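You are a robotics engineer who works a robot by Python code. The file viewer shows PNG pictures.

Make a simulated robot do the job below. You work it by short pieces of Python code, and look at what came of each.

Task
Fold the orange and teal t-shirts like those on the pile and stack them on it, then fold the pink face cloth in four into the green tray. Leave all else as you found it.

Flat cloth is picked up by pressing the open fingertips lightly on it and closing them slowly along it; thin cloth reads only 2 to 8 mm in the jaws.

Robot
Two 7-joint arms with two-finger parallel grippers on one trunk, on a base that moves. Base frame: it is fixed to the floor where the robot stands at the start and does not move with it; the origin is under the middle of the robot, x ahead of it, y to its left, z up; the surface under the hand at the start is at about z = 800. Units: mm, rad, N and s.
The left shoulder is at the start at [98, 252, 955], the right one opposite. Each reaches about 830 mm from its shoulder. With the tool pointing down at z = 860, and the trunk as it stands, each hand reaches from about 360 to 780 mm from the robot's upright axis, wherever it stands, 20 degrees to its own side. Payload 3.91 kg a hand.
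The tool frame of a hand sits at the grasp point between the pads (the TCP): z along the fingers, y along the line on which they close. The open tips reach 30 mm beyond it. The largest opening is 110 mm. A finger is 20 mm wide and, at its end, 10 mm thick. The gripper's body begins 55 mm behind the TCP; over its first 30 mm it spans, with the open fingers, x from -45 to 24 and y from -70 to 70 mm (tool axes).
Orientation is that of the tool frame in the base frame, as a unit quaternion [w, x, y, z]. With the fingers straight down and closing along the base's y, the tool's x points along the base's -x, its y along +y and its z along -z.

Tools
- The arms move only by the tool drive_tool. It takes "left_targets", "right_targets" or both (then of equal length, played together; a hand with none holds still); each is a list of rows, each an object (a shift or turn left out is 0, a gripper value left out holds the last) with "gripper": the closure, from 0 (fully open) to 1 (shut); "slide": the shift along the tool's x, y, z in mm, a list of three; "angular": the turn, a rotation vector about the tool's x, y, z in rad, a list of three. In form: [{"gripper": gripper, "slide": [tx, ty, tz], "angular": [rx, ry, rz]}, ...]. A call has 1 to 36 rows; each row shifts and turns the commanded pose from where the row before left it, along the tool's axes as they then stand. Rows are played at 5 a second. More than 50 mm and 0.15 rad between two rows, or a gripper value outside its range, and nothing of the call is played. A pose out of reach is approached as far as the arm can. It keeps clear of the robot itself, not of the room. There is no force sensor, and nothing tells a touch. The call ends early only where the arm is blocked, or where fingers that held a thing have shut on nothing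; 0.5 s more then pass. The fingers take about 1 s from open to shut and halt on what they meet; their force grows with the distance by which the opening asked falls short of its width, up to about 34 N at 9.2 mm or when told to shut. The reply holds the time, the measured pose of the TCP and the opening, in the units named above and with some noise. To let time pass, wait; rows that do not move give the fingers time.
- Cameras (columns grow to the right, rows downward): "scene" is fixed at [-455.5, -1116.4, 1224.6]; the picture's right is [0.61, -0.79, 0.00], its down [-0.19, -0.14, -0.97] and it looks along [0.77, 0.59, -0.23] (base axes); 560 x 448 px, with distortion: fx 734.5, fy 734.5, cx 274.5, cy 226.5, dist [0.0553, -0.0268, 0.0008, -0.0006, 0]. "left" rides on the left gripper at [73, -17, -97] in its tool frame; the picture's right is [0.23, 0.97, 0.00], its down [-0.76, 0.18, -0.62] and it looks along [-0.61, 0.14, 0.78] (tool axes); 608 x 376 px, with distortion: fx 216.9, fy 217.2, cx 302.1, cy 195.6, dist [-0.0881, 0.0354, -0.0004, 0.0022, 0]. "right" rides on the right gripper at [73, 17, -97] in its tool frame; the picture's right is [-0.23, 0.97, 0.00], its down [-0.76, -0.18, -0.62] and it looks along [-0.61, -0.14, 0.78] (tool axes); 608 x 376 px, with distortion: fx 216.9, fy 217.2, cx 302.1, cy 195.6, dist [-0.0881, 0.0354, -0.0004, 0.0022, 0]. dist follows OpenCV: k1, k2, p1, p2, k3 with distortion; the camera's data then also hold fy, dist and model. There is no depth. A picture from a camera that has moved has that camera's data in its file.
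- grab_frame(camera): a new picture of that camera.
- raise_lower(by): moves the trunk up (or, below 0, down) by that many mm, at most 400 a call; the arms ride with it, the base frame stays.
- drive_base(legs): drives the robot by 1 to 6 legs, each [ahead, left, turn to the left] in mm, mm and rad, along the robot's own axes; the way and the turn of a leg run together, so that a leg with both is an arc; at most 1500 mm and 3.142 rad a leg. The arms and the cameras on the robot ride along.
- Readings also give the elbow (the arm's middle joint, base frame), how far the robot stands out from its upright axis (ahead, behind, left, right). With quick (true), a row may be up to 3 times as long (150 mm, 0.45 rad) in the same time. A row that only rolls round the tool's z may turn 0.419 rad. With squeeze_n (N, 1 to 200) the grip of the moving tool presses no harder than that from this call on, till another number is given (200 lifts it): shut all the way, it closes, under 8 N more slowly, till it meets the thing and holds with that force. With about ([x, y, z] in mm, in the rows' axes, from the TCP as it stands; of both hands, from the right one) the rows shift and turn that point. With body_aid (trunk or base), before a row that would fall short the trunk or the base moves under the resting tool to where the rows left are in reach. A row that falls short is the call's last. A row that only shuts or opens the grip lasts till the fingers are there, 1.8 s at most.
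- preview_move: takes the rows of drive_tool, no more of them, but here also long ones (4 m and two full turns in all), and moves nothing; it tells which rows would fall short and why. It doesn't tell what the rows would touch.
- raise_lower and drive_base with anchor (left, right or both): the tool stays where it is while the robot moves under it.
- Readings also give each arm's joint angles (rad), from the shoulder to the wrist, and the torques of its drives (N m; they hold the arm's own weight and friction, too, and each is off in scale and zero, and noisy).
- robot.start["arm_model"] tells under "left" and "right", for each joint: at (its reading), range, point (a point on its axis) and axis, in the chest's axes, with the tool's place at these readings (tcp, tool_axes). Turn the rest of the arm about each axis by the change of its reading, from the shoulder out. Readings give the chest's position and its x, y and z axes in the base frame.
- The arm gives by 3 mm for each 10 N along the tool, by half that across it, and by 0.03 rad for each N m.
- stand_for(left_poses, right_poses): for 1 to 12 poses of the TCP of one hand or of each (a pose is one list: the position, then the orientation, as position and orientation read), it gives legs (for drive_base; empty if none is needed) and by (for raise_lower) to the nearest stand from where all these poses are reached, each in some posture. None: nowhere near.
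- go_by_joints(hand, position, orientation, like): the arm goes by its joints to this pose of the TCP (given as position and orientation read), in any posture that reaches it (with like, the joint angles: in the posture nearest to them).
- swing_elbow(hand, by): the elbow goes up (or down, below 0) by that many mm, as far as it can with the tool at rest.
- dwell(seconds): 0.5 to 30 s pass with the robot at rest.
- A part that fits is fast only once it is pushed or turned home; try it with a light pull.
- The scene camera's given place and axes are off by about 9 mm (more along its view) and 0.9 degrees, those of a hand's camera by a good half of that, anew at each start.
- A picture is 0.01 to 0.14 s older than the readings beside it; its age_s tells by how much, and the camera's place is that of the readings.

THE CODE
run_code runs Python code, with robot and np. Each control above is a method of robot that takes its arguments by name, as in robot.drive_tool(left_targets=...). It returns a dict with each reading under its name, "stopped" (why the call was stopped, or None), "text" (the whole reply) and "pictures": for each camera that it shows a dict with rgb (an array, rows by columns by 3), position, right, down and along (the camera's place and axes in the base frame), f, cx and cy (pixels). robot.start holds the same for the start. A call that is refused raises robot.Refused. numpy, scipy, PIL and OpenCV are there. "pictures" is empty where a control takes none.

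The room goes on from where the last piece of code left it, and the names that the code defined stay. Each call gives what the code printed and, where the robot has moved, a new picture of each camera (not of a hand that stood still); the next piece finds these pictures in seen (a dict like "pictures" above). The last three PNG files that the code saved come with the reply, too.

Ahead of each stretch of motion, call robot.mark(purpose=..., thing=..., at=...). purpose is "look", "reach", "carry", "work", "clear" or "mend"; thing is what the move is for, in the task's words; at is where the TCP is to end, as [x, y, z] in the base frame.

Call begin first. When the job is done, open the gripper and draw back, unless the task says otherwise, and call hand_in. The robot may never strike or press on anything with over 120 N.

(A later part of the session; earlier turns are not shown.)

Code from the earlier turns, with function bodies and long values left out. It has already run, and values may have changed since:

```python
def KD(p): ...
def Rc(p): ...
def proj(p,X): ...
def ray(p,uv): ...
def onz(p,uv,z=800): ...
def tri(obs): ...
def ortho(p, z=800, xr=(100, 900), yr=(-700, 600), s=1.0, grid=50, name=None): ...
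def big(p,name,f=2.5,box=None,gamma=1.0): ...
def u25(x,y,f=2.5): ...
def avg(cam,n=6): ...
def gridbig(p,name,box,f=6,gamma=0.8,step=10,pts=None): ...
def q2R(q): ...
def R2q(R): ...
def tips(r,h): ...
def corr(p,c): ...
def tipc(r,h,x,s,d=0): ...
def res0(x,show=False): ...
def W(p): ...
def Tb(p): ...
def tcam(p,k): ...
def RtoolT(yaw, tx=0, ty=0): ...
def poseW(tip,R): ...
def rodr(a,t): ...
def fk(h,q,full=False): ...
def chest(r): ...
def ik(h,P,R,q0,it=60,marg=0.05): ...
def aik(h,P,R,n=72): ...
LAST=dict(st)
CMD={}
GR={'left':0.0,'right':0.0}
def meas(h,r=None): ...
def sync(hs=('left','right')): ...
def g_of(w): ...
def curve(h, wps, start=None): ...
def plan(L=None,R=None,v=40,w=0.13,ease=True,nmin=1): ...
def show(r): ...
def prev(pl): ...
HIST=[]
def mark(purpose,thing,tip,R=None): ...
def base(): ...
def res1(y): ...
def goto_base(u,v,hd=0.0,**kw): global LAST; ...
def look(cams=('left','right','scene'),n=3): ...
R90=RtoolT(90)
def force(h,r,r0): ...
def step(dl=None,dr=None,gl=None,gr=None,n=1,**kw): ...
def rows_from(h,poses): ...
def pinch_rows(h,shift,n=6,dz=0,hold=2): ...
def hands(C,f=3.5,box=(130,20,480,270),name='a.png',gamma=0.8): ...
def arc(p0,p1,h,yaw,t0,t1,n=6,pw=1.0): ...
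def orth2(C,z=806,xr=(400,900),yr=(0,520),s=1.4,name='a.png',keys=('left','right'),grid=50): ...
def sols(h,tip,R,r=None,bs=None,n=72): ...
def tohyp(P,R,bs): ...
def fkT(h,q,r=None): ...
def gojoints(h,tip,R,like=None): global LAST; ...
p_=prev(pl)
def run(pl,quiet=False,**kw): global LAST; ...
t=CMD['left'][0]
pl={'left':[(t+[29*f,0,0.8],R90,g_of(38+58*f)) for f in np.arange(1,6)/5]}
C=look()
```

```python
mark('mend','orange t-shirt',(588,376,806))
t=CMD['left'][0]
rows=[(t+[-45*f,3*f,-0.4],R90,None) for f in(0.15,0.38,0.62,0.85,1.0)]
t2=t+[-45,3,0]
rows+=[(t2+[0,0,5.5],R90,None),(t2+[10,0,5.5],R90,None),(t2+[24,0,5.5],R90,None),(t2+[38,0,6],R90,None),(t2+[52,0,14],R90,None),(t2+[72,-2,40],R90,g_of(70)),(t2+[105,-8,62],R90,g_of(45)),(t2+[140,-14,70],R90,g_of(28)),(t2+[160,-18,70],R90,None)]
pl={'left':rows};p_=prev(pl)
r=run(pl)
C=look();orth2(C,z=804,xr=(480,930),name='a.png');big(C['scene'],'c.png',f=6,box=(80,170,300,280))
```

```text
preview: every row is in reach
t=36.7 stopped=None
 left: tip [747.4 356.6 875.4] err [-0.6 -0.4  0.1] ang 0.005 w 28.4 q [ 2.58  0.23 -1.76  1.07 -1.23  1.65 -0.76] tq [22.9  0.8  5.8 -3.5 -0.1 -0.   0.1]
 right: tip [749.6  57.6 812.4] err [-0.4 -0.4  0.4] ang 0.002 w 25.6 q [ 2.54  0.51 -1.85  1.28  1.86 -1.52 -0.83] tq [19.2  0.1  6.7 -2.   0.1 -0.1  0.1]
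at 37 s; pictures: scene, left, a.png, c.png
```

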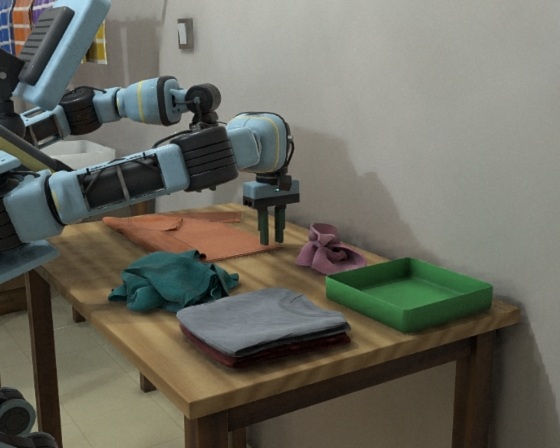

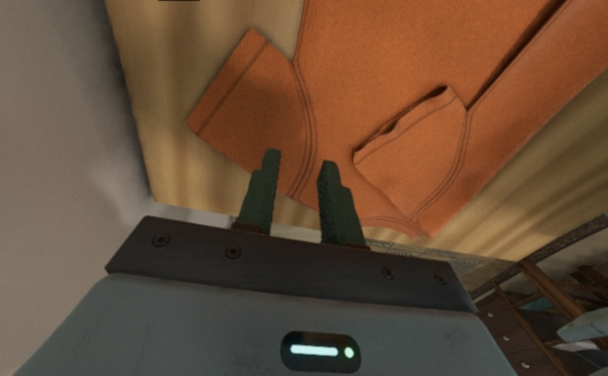

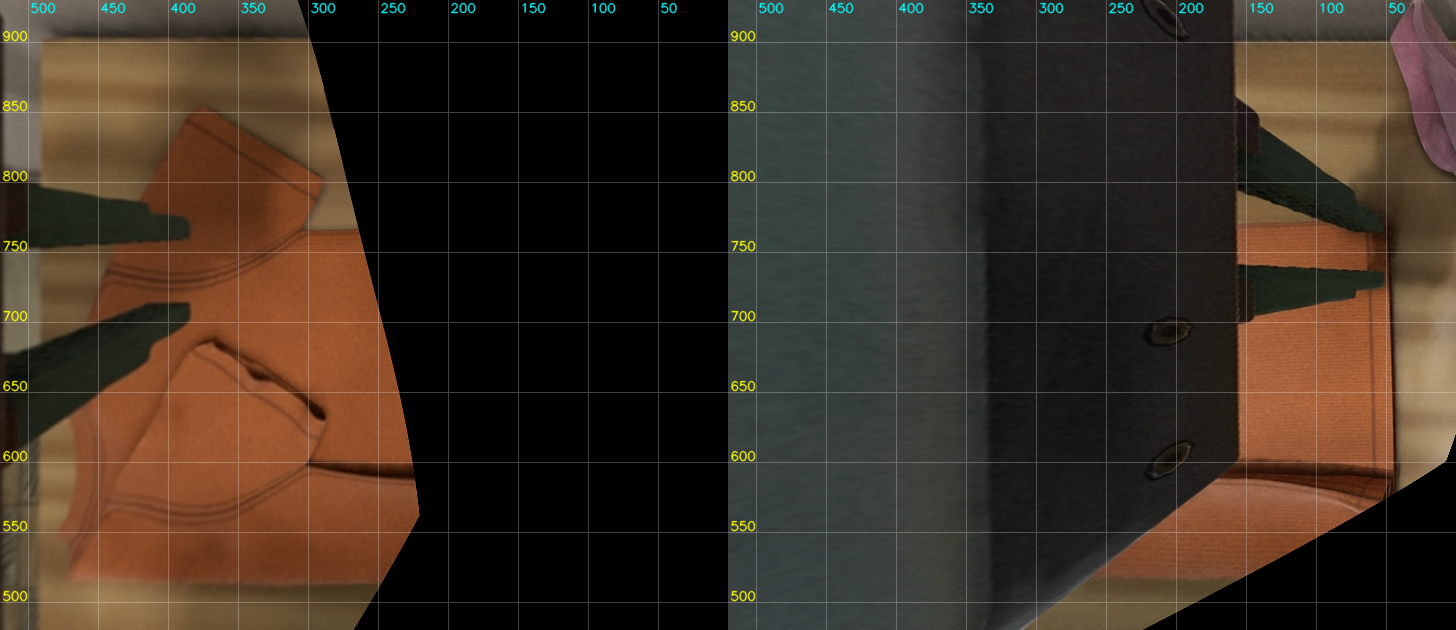

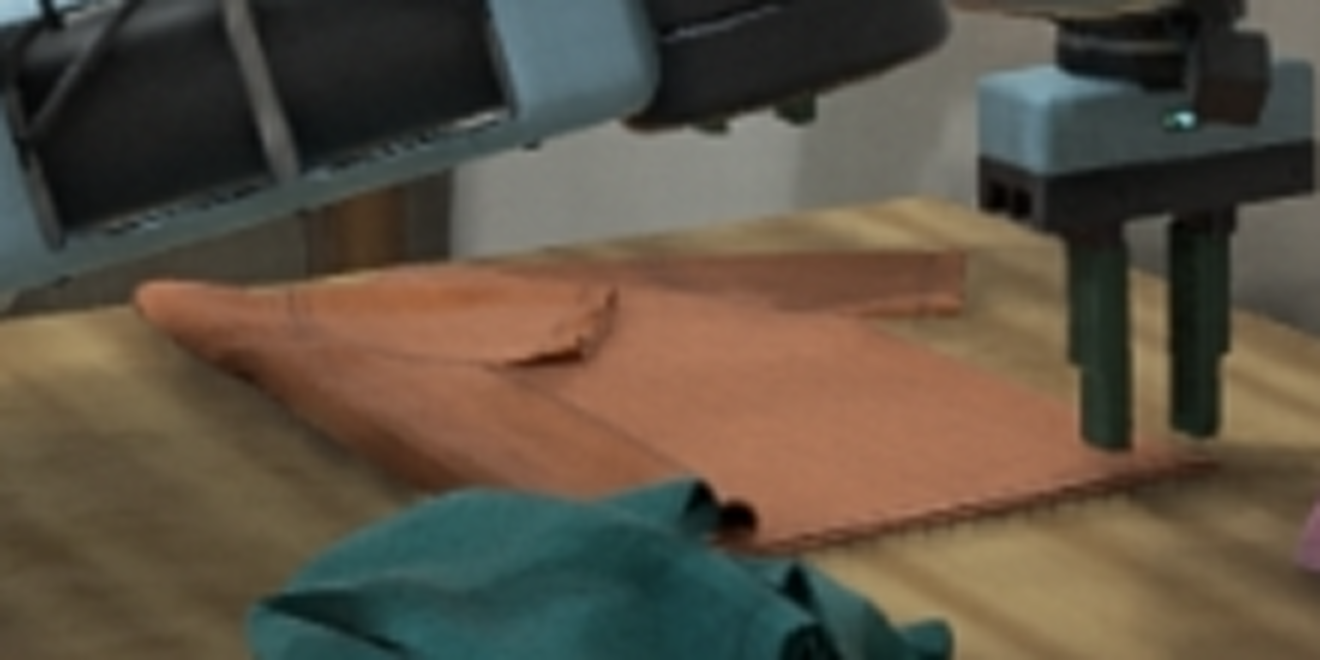

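```python
pl=plan(L=[((812,368,845),R90,None),((830,372,810),R90,None)],R=[((751,63,811),R90,None),((751.5,66,810),R90,None)],v=[35,25])
p_=prev(pl)
if 'every row' in p_['text']:
    mark('reach','orange t-shirt',(830,372,802))
    r0=run(pl)
    r=step((0,0,-8),(0,0,-9),n=2)
    for h in('left','right'): print(h,force(h,r,r0))
    C=look();hands(C,f=3.6,box=(200,70,410,260))
```

```text
preview: every row is in reach
t=38.1 stopped=None
 left: tip [828.7 372.6 809. ] err [-1.3  0.6 -1. ] ang 0.006 w 28.4 q [ 2.38 -0.12 -1.8   0.21 -1.3   1.66 -1.24] tq [25.   0.   1.1 -3.4 -0.1 -0.  -0. ]
 right: tip [752.2  66.3 809.8] err [ 0.7  0.3 -0.2] ang 0.000 w 25.6 q [ 2.53  0.48 -1.84  1.27  1.86 -1.52 -0.82] tq [19.6 -0.2  6.6 -1.9  0.1 -0.1  0.1]
t=38.8 stopped=None
 left: tip [829.3 372.  803. ] err [-0.7 -0.   1. ] ang 0.004 w 28.4 q [ 2.36 -0.13 -1.74  0.19 -1.36  1.66 -1.26] tq [23.3  0.8  0.9 -2.7 -0.1  0.   0. ]
 right: tip [751.6  66.  802. ] err [ 0.1 -0.   1. ] ang 0.003 w 25.6 q [ 2.52  0.49 -1.85  1.28  1.85 -1.51 -0.82] tq [18.6 -0.7  6.5 -2.   0.1 -0.1  0.2]
left [ 0.573 -0.832  2.779]
right [-1.02  -0.949  1.837]
at 39 s; pictures: scene, right, left, a.png
```

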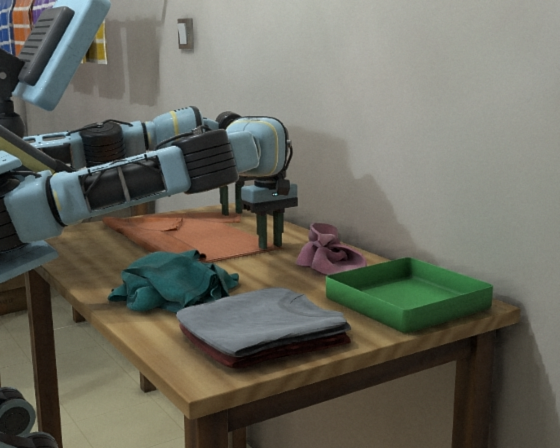

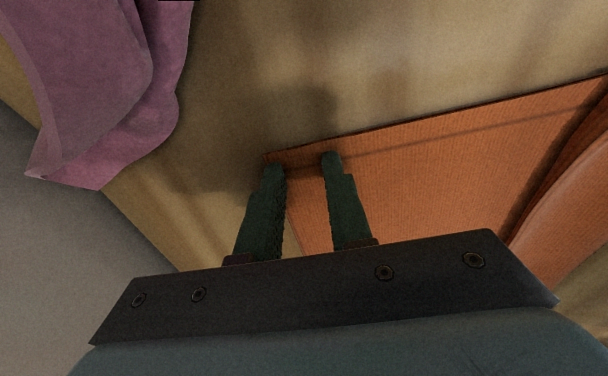

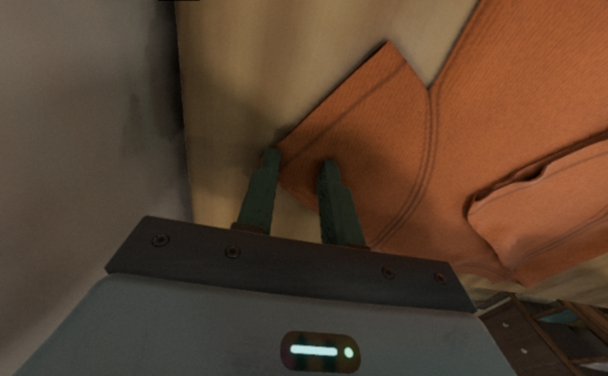

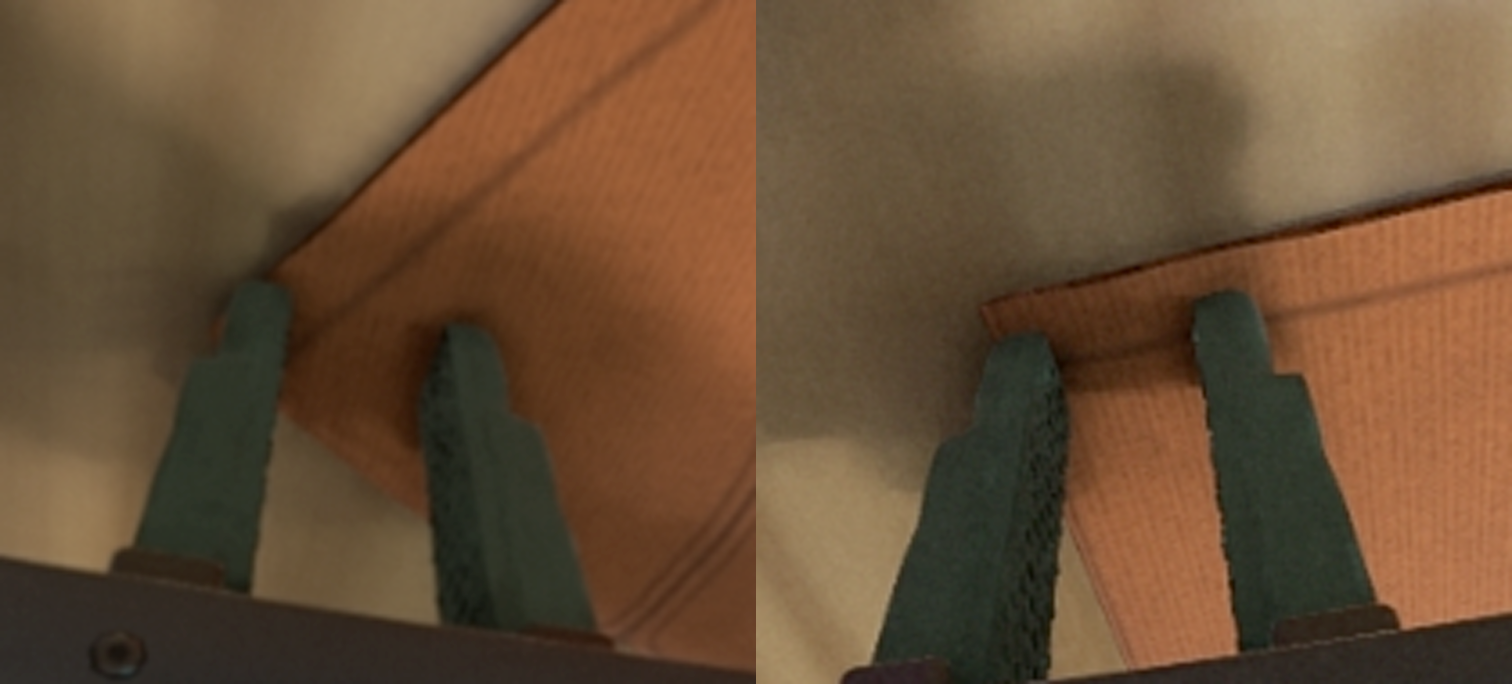

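```python
mark('reach','orange t-shirt',(817,372,802))
r=run({'left':pinch_rows('left',(-13,0,0),n=5,dz=-0.8),'right':pinch_rows('right',(-11,0,0),n=5,dz=-0.8)})
C=look();hands(C,f=3.6,box=(200,70,410,260))
```

```text
t=40.5 stopped=None
 left: tip [816.6 373.1 803.1] err [-0.4  1.1  1.9] ang 0.006 w 0.0 q [ 2.43  0.04 -1.87  0.58 -1.23  1.58 -1.06] tq [21.5  0.4  3.  -3.   0.   0.3  0.1]
 right: tip [740.4  65.7 801.2] err [-0.1 -0.3  1. ] ang 0.005 w 3.6 q [ 2.52  0.52 -1.84  1.34  1.84 -1.5  -0.78] tq [17.6 -0.4  6.2 -1.6  0.2 -0.2  0.1]
at 41 s; pictures: scene, right, left, a.png
```

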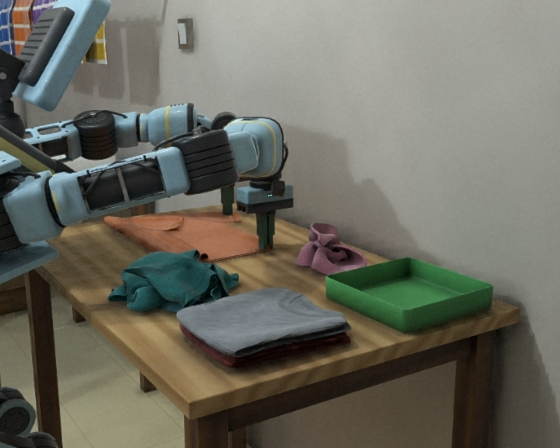

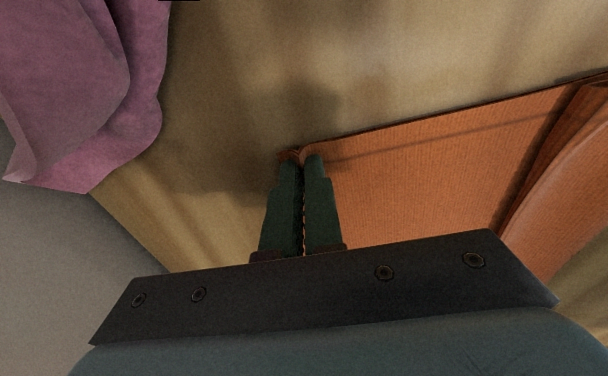

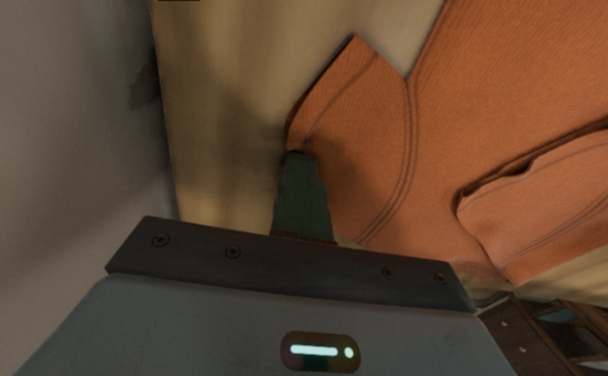

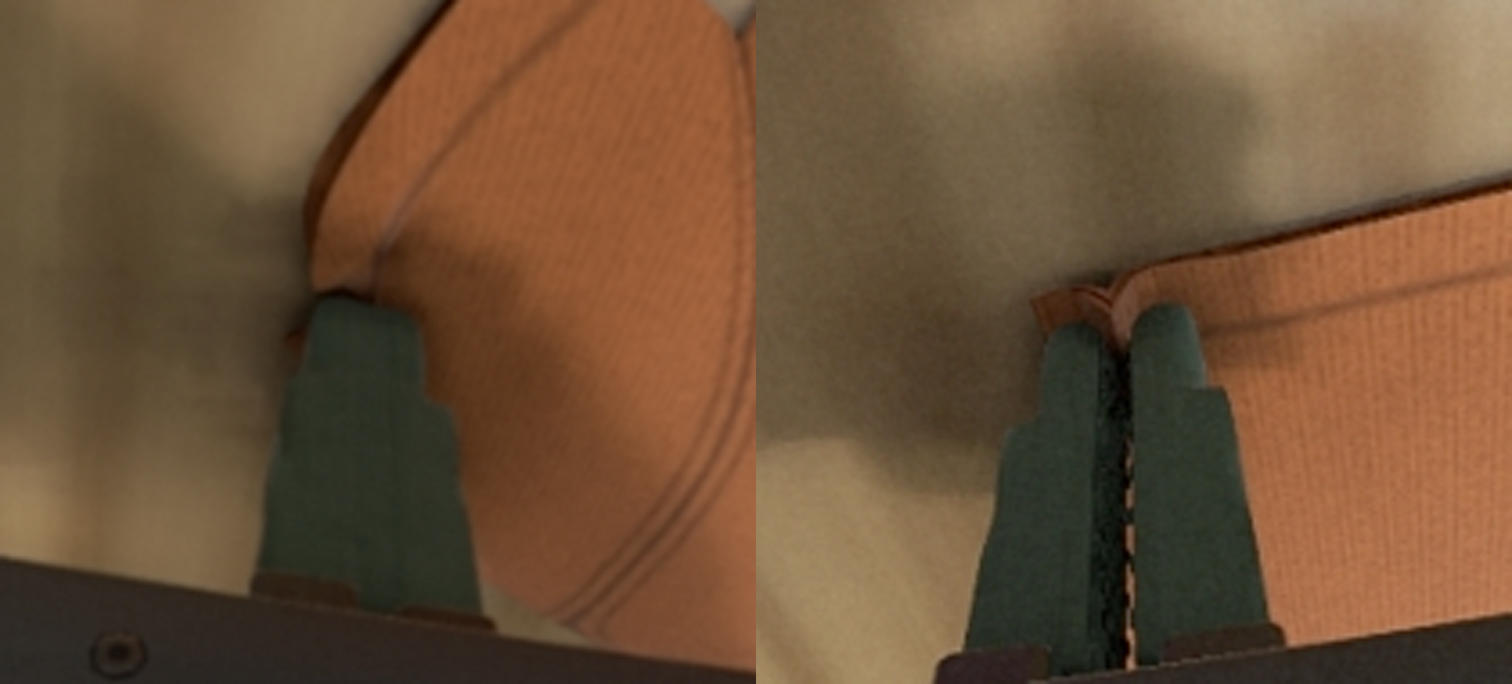

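```python
mark('mend','orange t-shirt',(815,370,815))
t=CMD['left'][0]
r=run({'left':[(t+[0,0,9],R90,None),(t+[-1,-1,15],R90,g_of(20)),(t+[-2,-2,15],R90,g_of(40))]})
C=look();big(C['left'],'a.png',f=4.5,box=(180,0,470,260),gamma=0.8)
ortho(C['left'],z=804,xr=(700,900),yr=(270,470),s=4,grid=20,name='b.png');big(C['scene'],'c.png',f=9,box=(170,180,290,250))
```

```text
t=41.4 stopped=None
 left: tip [814.7 369.9 816.5] err [-0.3 -0.1  0.3] ang 0.005 w 40.0 q [ 2.45  0.03 -1.86  0.57 -1.22  1.6  -1.06] tq [24.7  0.5  3.6 -3.8 -0.1  0.   0. ]
 right: tip [740.5  65.8 801.1] err [-0.  -0.2  0.9] ang 0.003 w 3.6 q [ 2.52  0.52 -1.84  1.34  1.84 -1.5  -0.78] tq [17.4 -0.3  6.2 -1.4  0.2 -0.1  0.1]
at 41 s; pictures: scene, left, a.png, b.png, c.png
```

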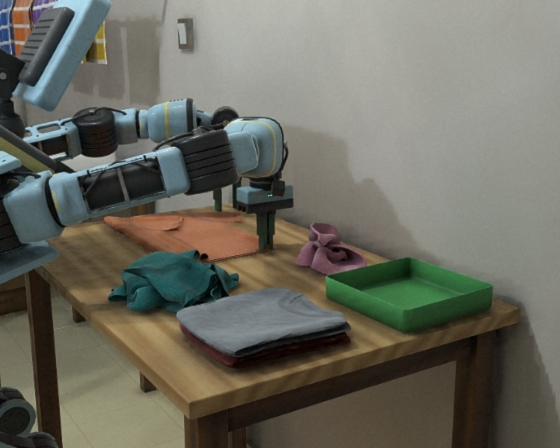

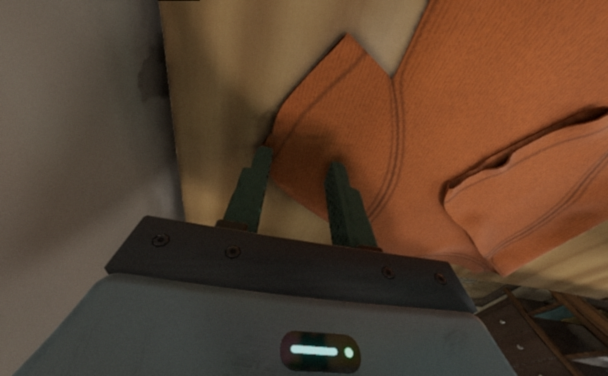

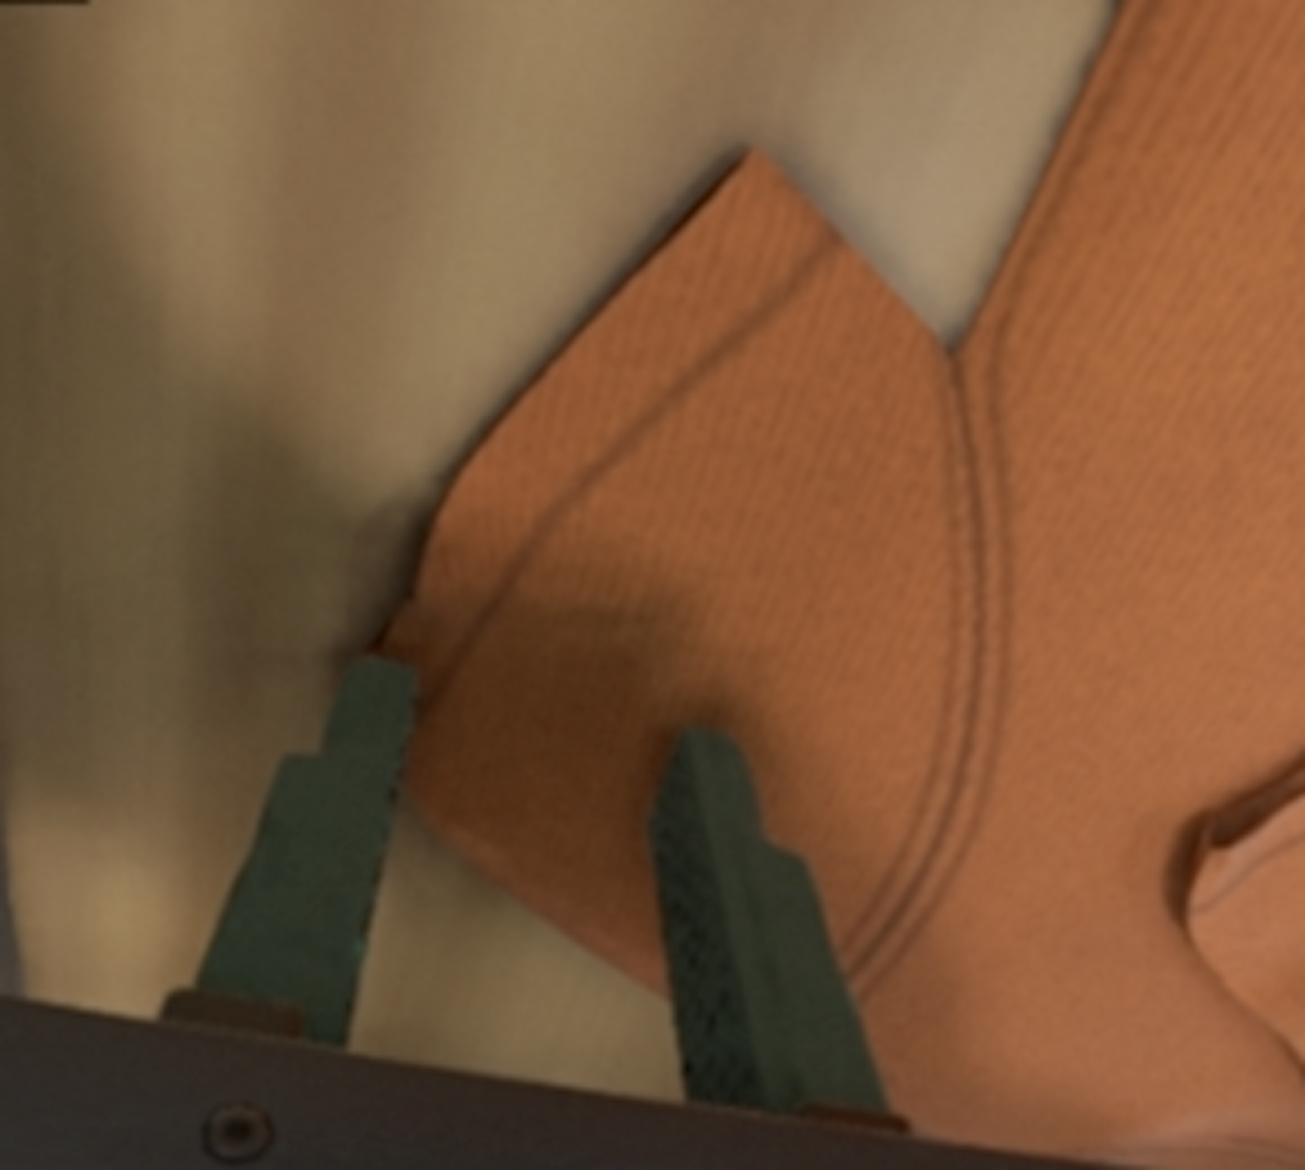

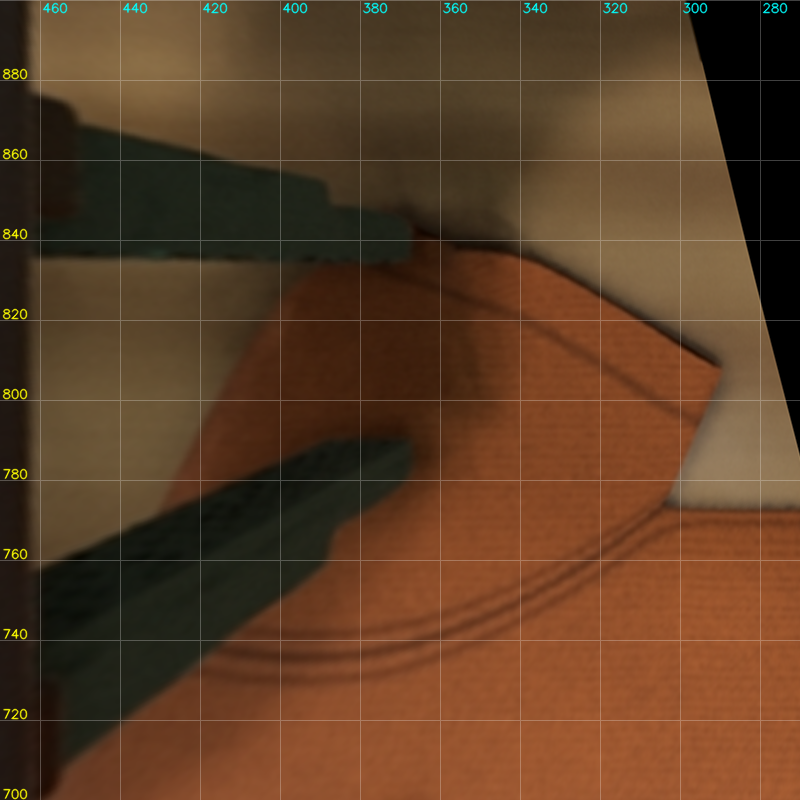

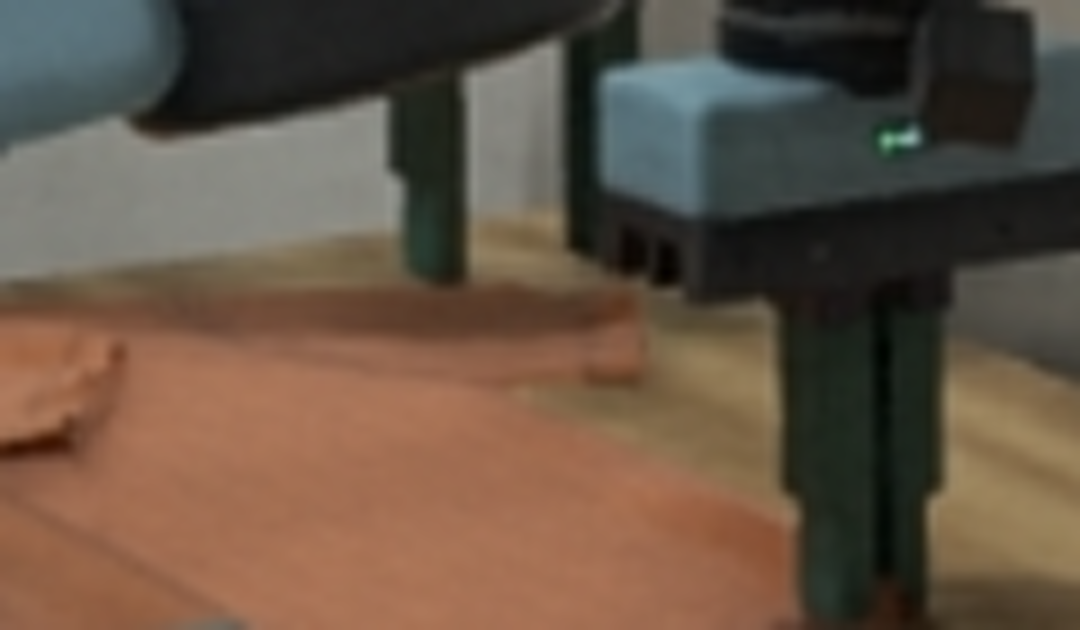

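```python
r0=LAST
mark('mend','orange t-shirt',(797,371,802))
t=np.array([815,371,800.7])
rows=[(t+[0,0,6],R90,None),(t,R90,None),(t,R90,None)]+[(t+[-18*f,0,0],R90,g_of(40*(1-f))) for f in np.arange(1,8)/7]
rows+=[rows[-1]]
r=run({'left':rows});print(force('left',r,r0))
C=look();hands(C,f=3.6,box=(200,70,410,260))
```

```text
t=43.8 stopped=None
 left: tip [797.  370.6 803.4] err [-0.  -0.4  2.7] ang 0.009 w 3.6 q [ 2.47  0.15 -1.86  0.83 -1.24  1.53 -0.93] tq [20.6  0.1  3.8 -2.7  0.1  0.3  0.1]
 right: tip [740.4  65.7 801.2] err [-0.1 -0.3  1. ] ang 0.005 w 3.6 q [ 2.52  0.52 -1.84  1.34  1.84 -1.5  -0.78] tq [17.6 -0.   6.1 -1.2  0.1 -0.2  0.1]
[1.802 0.874 5.713]
at 44 s; pictures: scene, left, a.png
```

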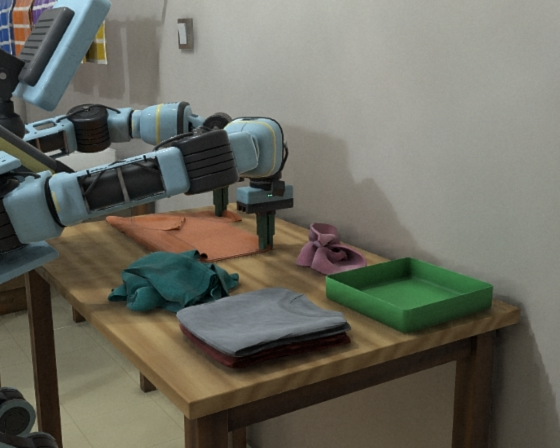

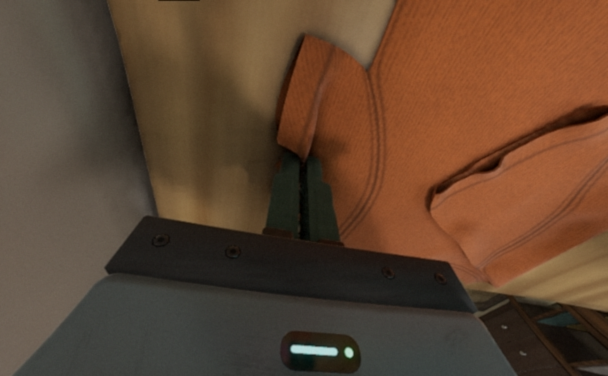

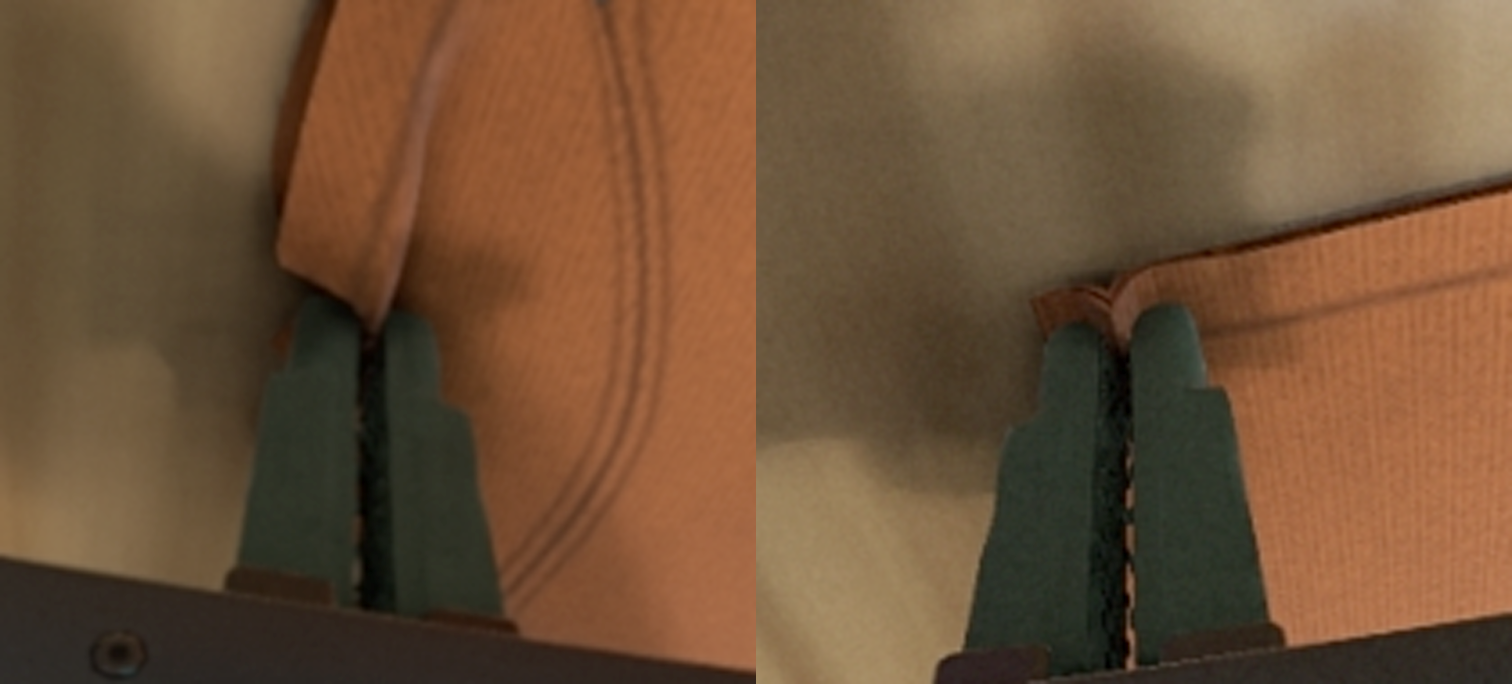

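```python
orth2(C,z=804,xr=(480,880),name='a.png');ortho(C['scene'],z=803,xr=(440,940),yr=(0,520),s=1.6,name='b.png');
```

```text
at 44 s; pictures: a.png, b.png
```

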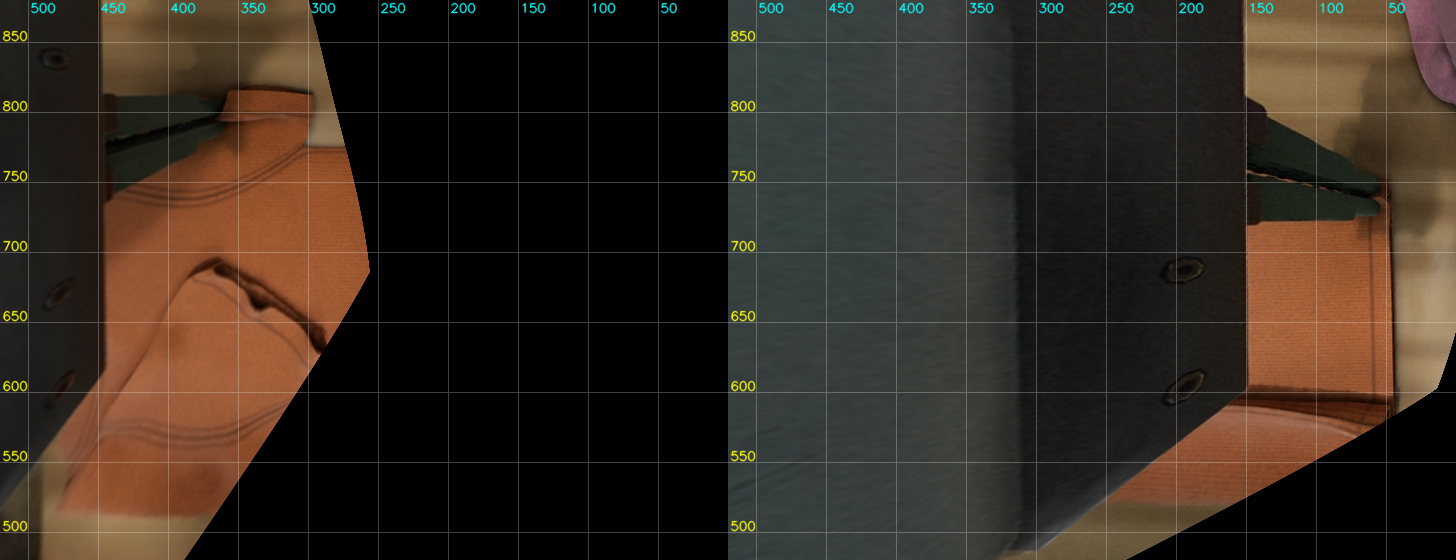

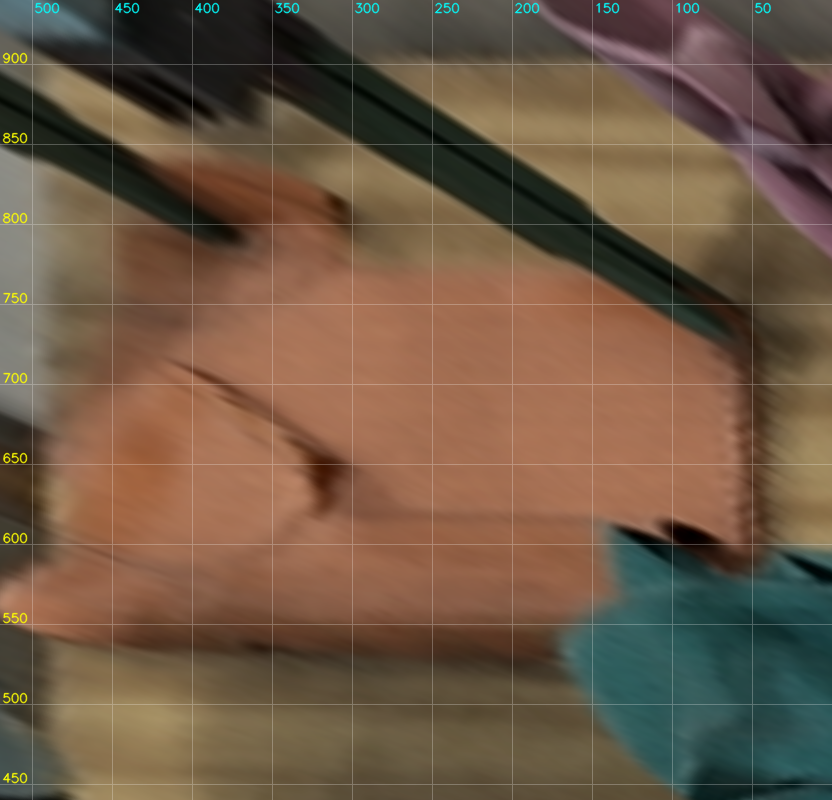

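```python
def arc(p0,p1,h,yaw,t0,t1,n=6,pw=1.0,lin=0.55):
    p0=np.array(p0,float);p1=np.array(p1,float);out=[]
    yw=np.broadcast_to(yaw,(2,))
    for i in range(1,n+1):
        a=np.pi*i/n;f=0.5*(1-np.cos(a))*(1-lin)+lin*i/n
        p=p0+(p1-p0)*f;p[2]+=h*np.sin(a)**pw if i<n else 0
        out.append((p,RtoolT(yw[0]+(yw[1]-yw[0])*f,t0+(t1-t0)*f),None))
    return out
pl=plan(L=arc(CMD['left'][0],(601,372,825),76,90,0,30),R=arc(CMD['right'][0],(659,66,817),35,90,0,32),v=21)
p_=prev(pl);print(len(pl['left']))
if 'every row' in p_['text']:
    mark('work','orange t-shirt',(601,372,825),RtoolT(90,30))
    r=run(pl)
    C=look();hands(C,f=2.4,box=(140,20,460,260));orth2(C,z=807,xr=(480,800),name='b.png');big(C['scene'],'c.png',f=6,box=(80,170,300,280))
```

```text
preview: every row is in reach
14
t=47.9 stopped=None
 left: tip [600.8 372.2 824.8] err [-0.2  0.2 -0.2] ang 0.006 w 3.2 q [ 2.57  0.62 -1.7   2.28 -1.84  1.48  0.11] tq [15.9 -1.5  6.5 -2.9 -0.6  0.2  0.1]
 right: tip [658.4  65.6 817. ] err [-0.6 -0.4 -0. ] ang 0.004 w 3.6 q [ 2.58  0.85 -1.8   2.21  1.21 -1.36 -0.14] tq [13.4 -1.4  6.9 -1.6 -0.3 -0.   0.1]
at 48 s; pictures: scene, right, left, a.png, b.png, c.png
```

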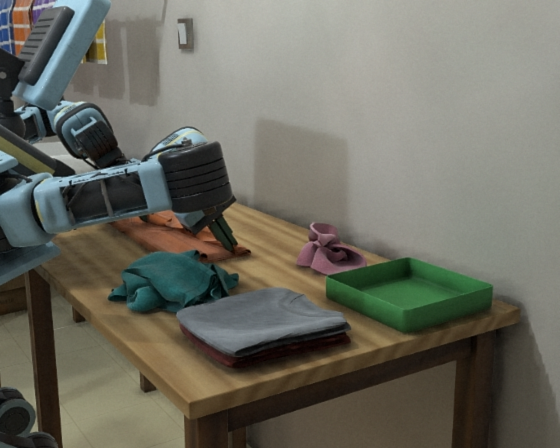

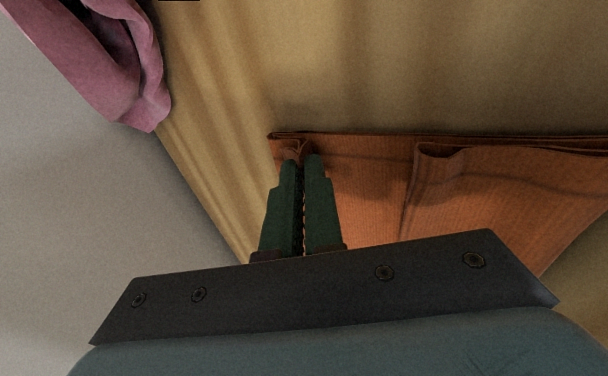

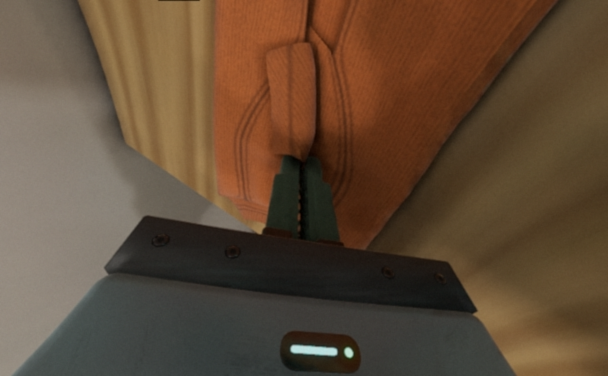

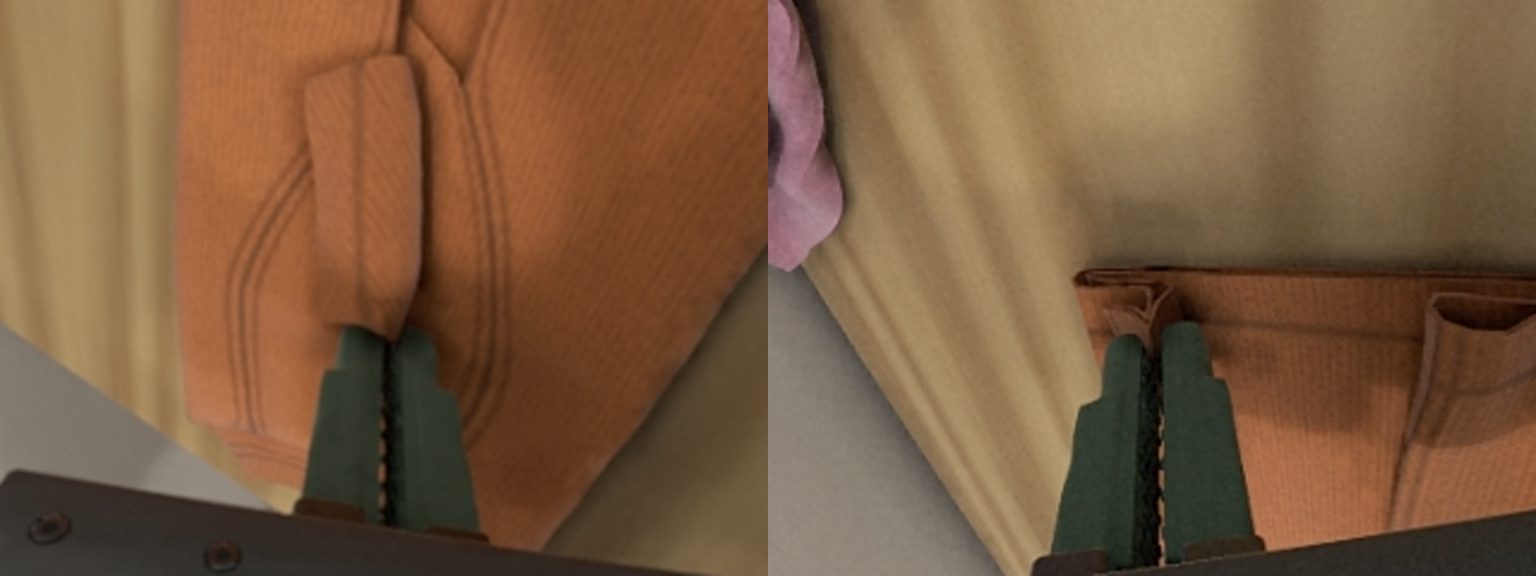

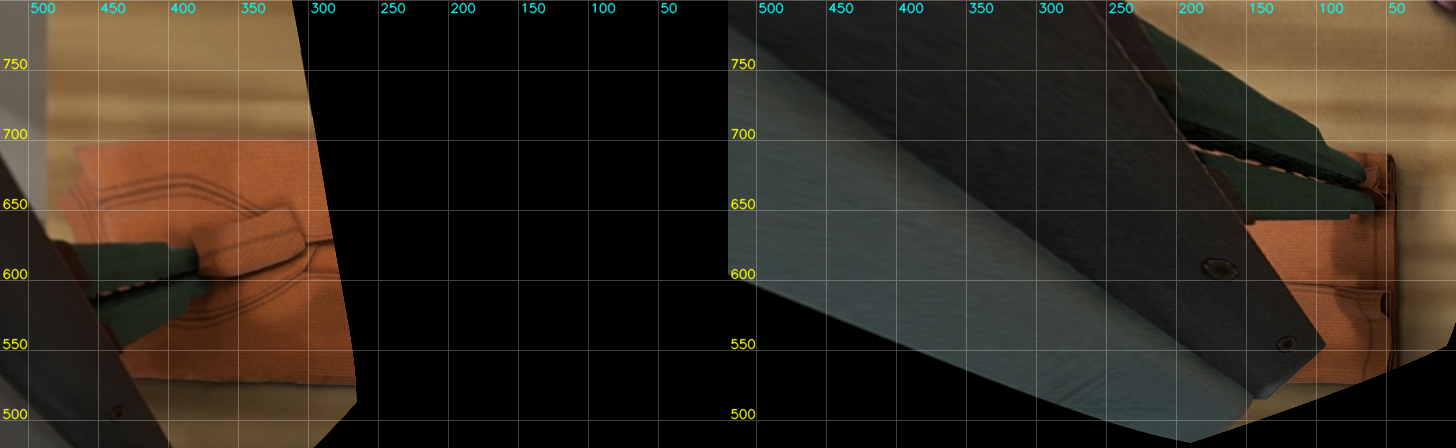

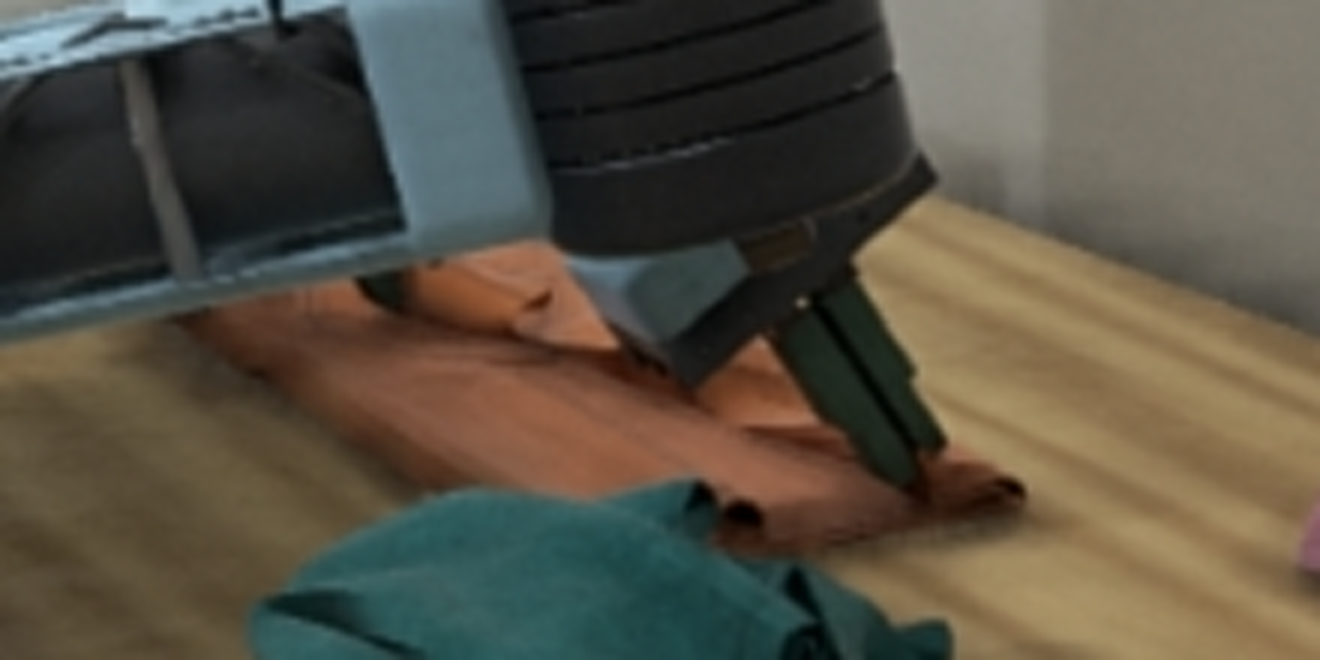

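```python
def byA(seq,v,sgn):
    # trailing finger A at (u,z); sgn=+1: A on the +u side
    out=[]
    for u,z,w,t in seq:
        k=sgn*(w/2+5);a=np.radians(t)
        out.append((np.array([u-k*np.cos(a),v,z-k*np.sin(a)]),RtoolT(90,t),g_of(w) if w>5 else None))
    return out
Lw=byA([(617,828,3,26),(632,828,22,19),(646,827,40,11),(655,821,40,3),(653,815.5,40,-4),(636,814.5,40,-9),(614,814.5,40,-12),(590,814.5,40,-13),(566,815,40,-13),(546,817,40,-13),(534,835,40,-9),(536,868,40,-4),(545,900,40,0),(550,915,40,0)],370,1)
Rw=byA([(677,820,3,27),(686,821,18,19),(692,820,30,11),(694,816,30,3),(690,812,30,-4),(677,810,30,-10),(662,809,30,-14),(647,809,30,-16),(632,809.5,30,-16),(620,813,30,-16),(616,835,30,-10),(622,870,30,-4),(634,905,30,0),(640,925,30,0)],66,1)
pl={'left':Lw,'right':Rw};p_=prev(pl)
if 'every row' in p_['text']:
    mark('clear','orange t-shirt',Lw[-1][0])
    r=run(pl)
    C=look();orth2(C,z=807,xr=(480,760),name='b.png');big(C['scene'],'c.png',f=6,box=(80,170,300,280))
```

```text
preview: every row is in reach
t=52.6 stopped=None
 left: tip [524.5 369.7 915.1] err [-0.5 -0.3  0.1] ang 0.004 w 39.6 q [ 2.7   0.58 -1.51  2.02 -1.08  1.68 -0.1 ] tq [16.1 -1.3  6.6 -4.4 -0.1  0.   0.1]
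 right: tip [619.8  66.2 925.4] err [-0.2  0.2  0.4] ang 0.004 w 29.9 q [ 2.73  0.7  -1.65  1.75  1.98 -1.74 -0.49] tq [15.9 -0.8  7.  -2.4  0.1 -0.1  0.2]
at 53 s; pictures: scene, right, left, b.png, c.png
```

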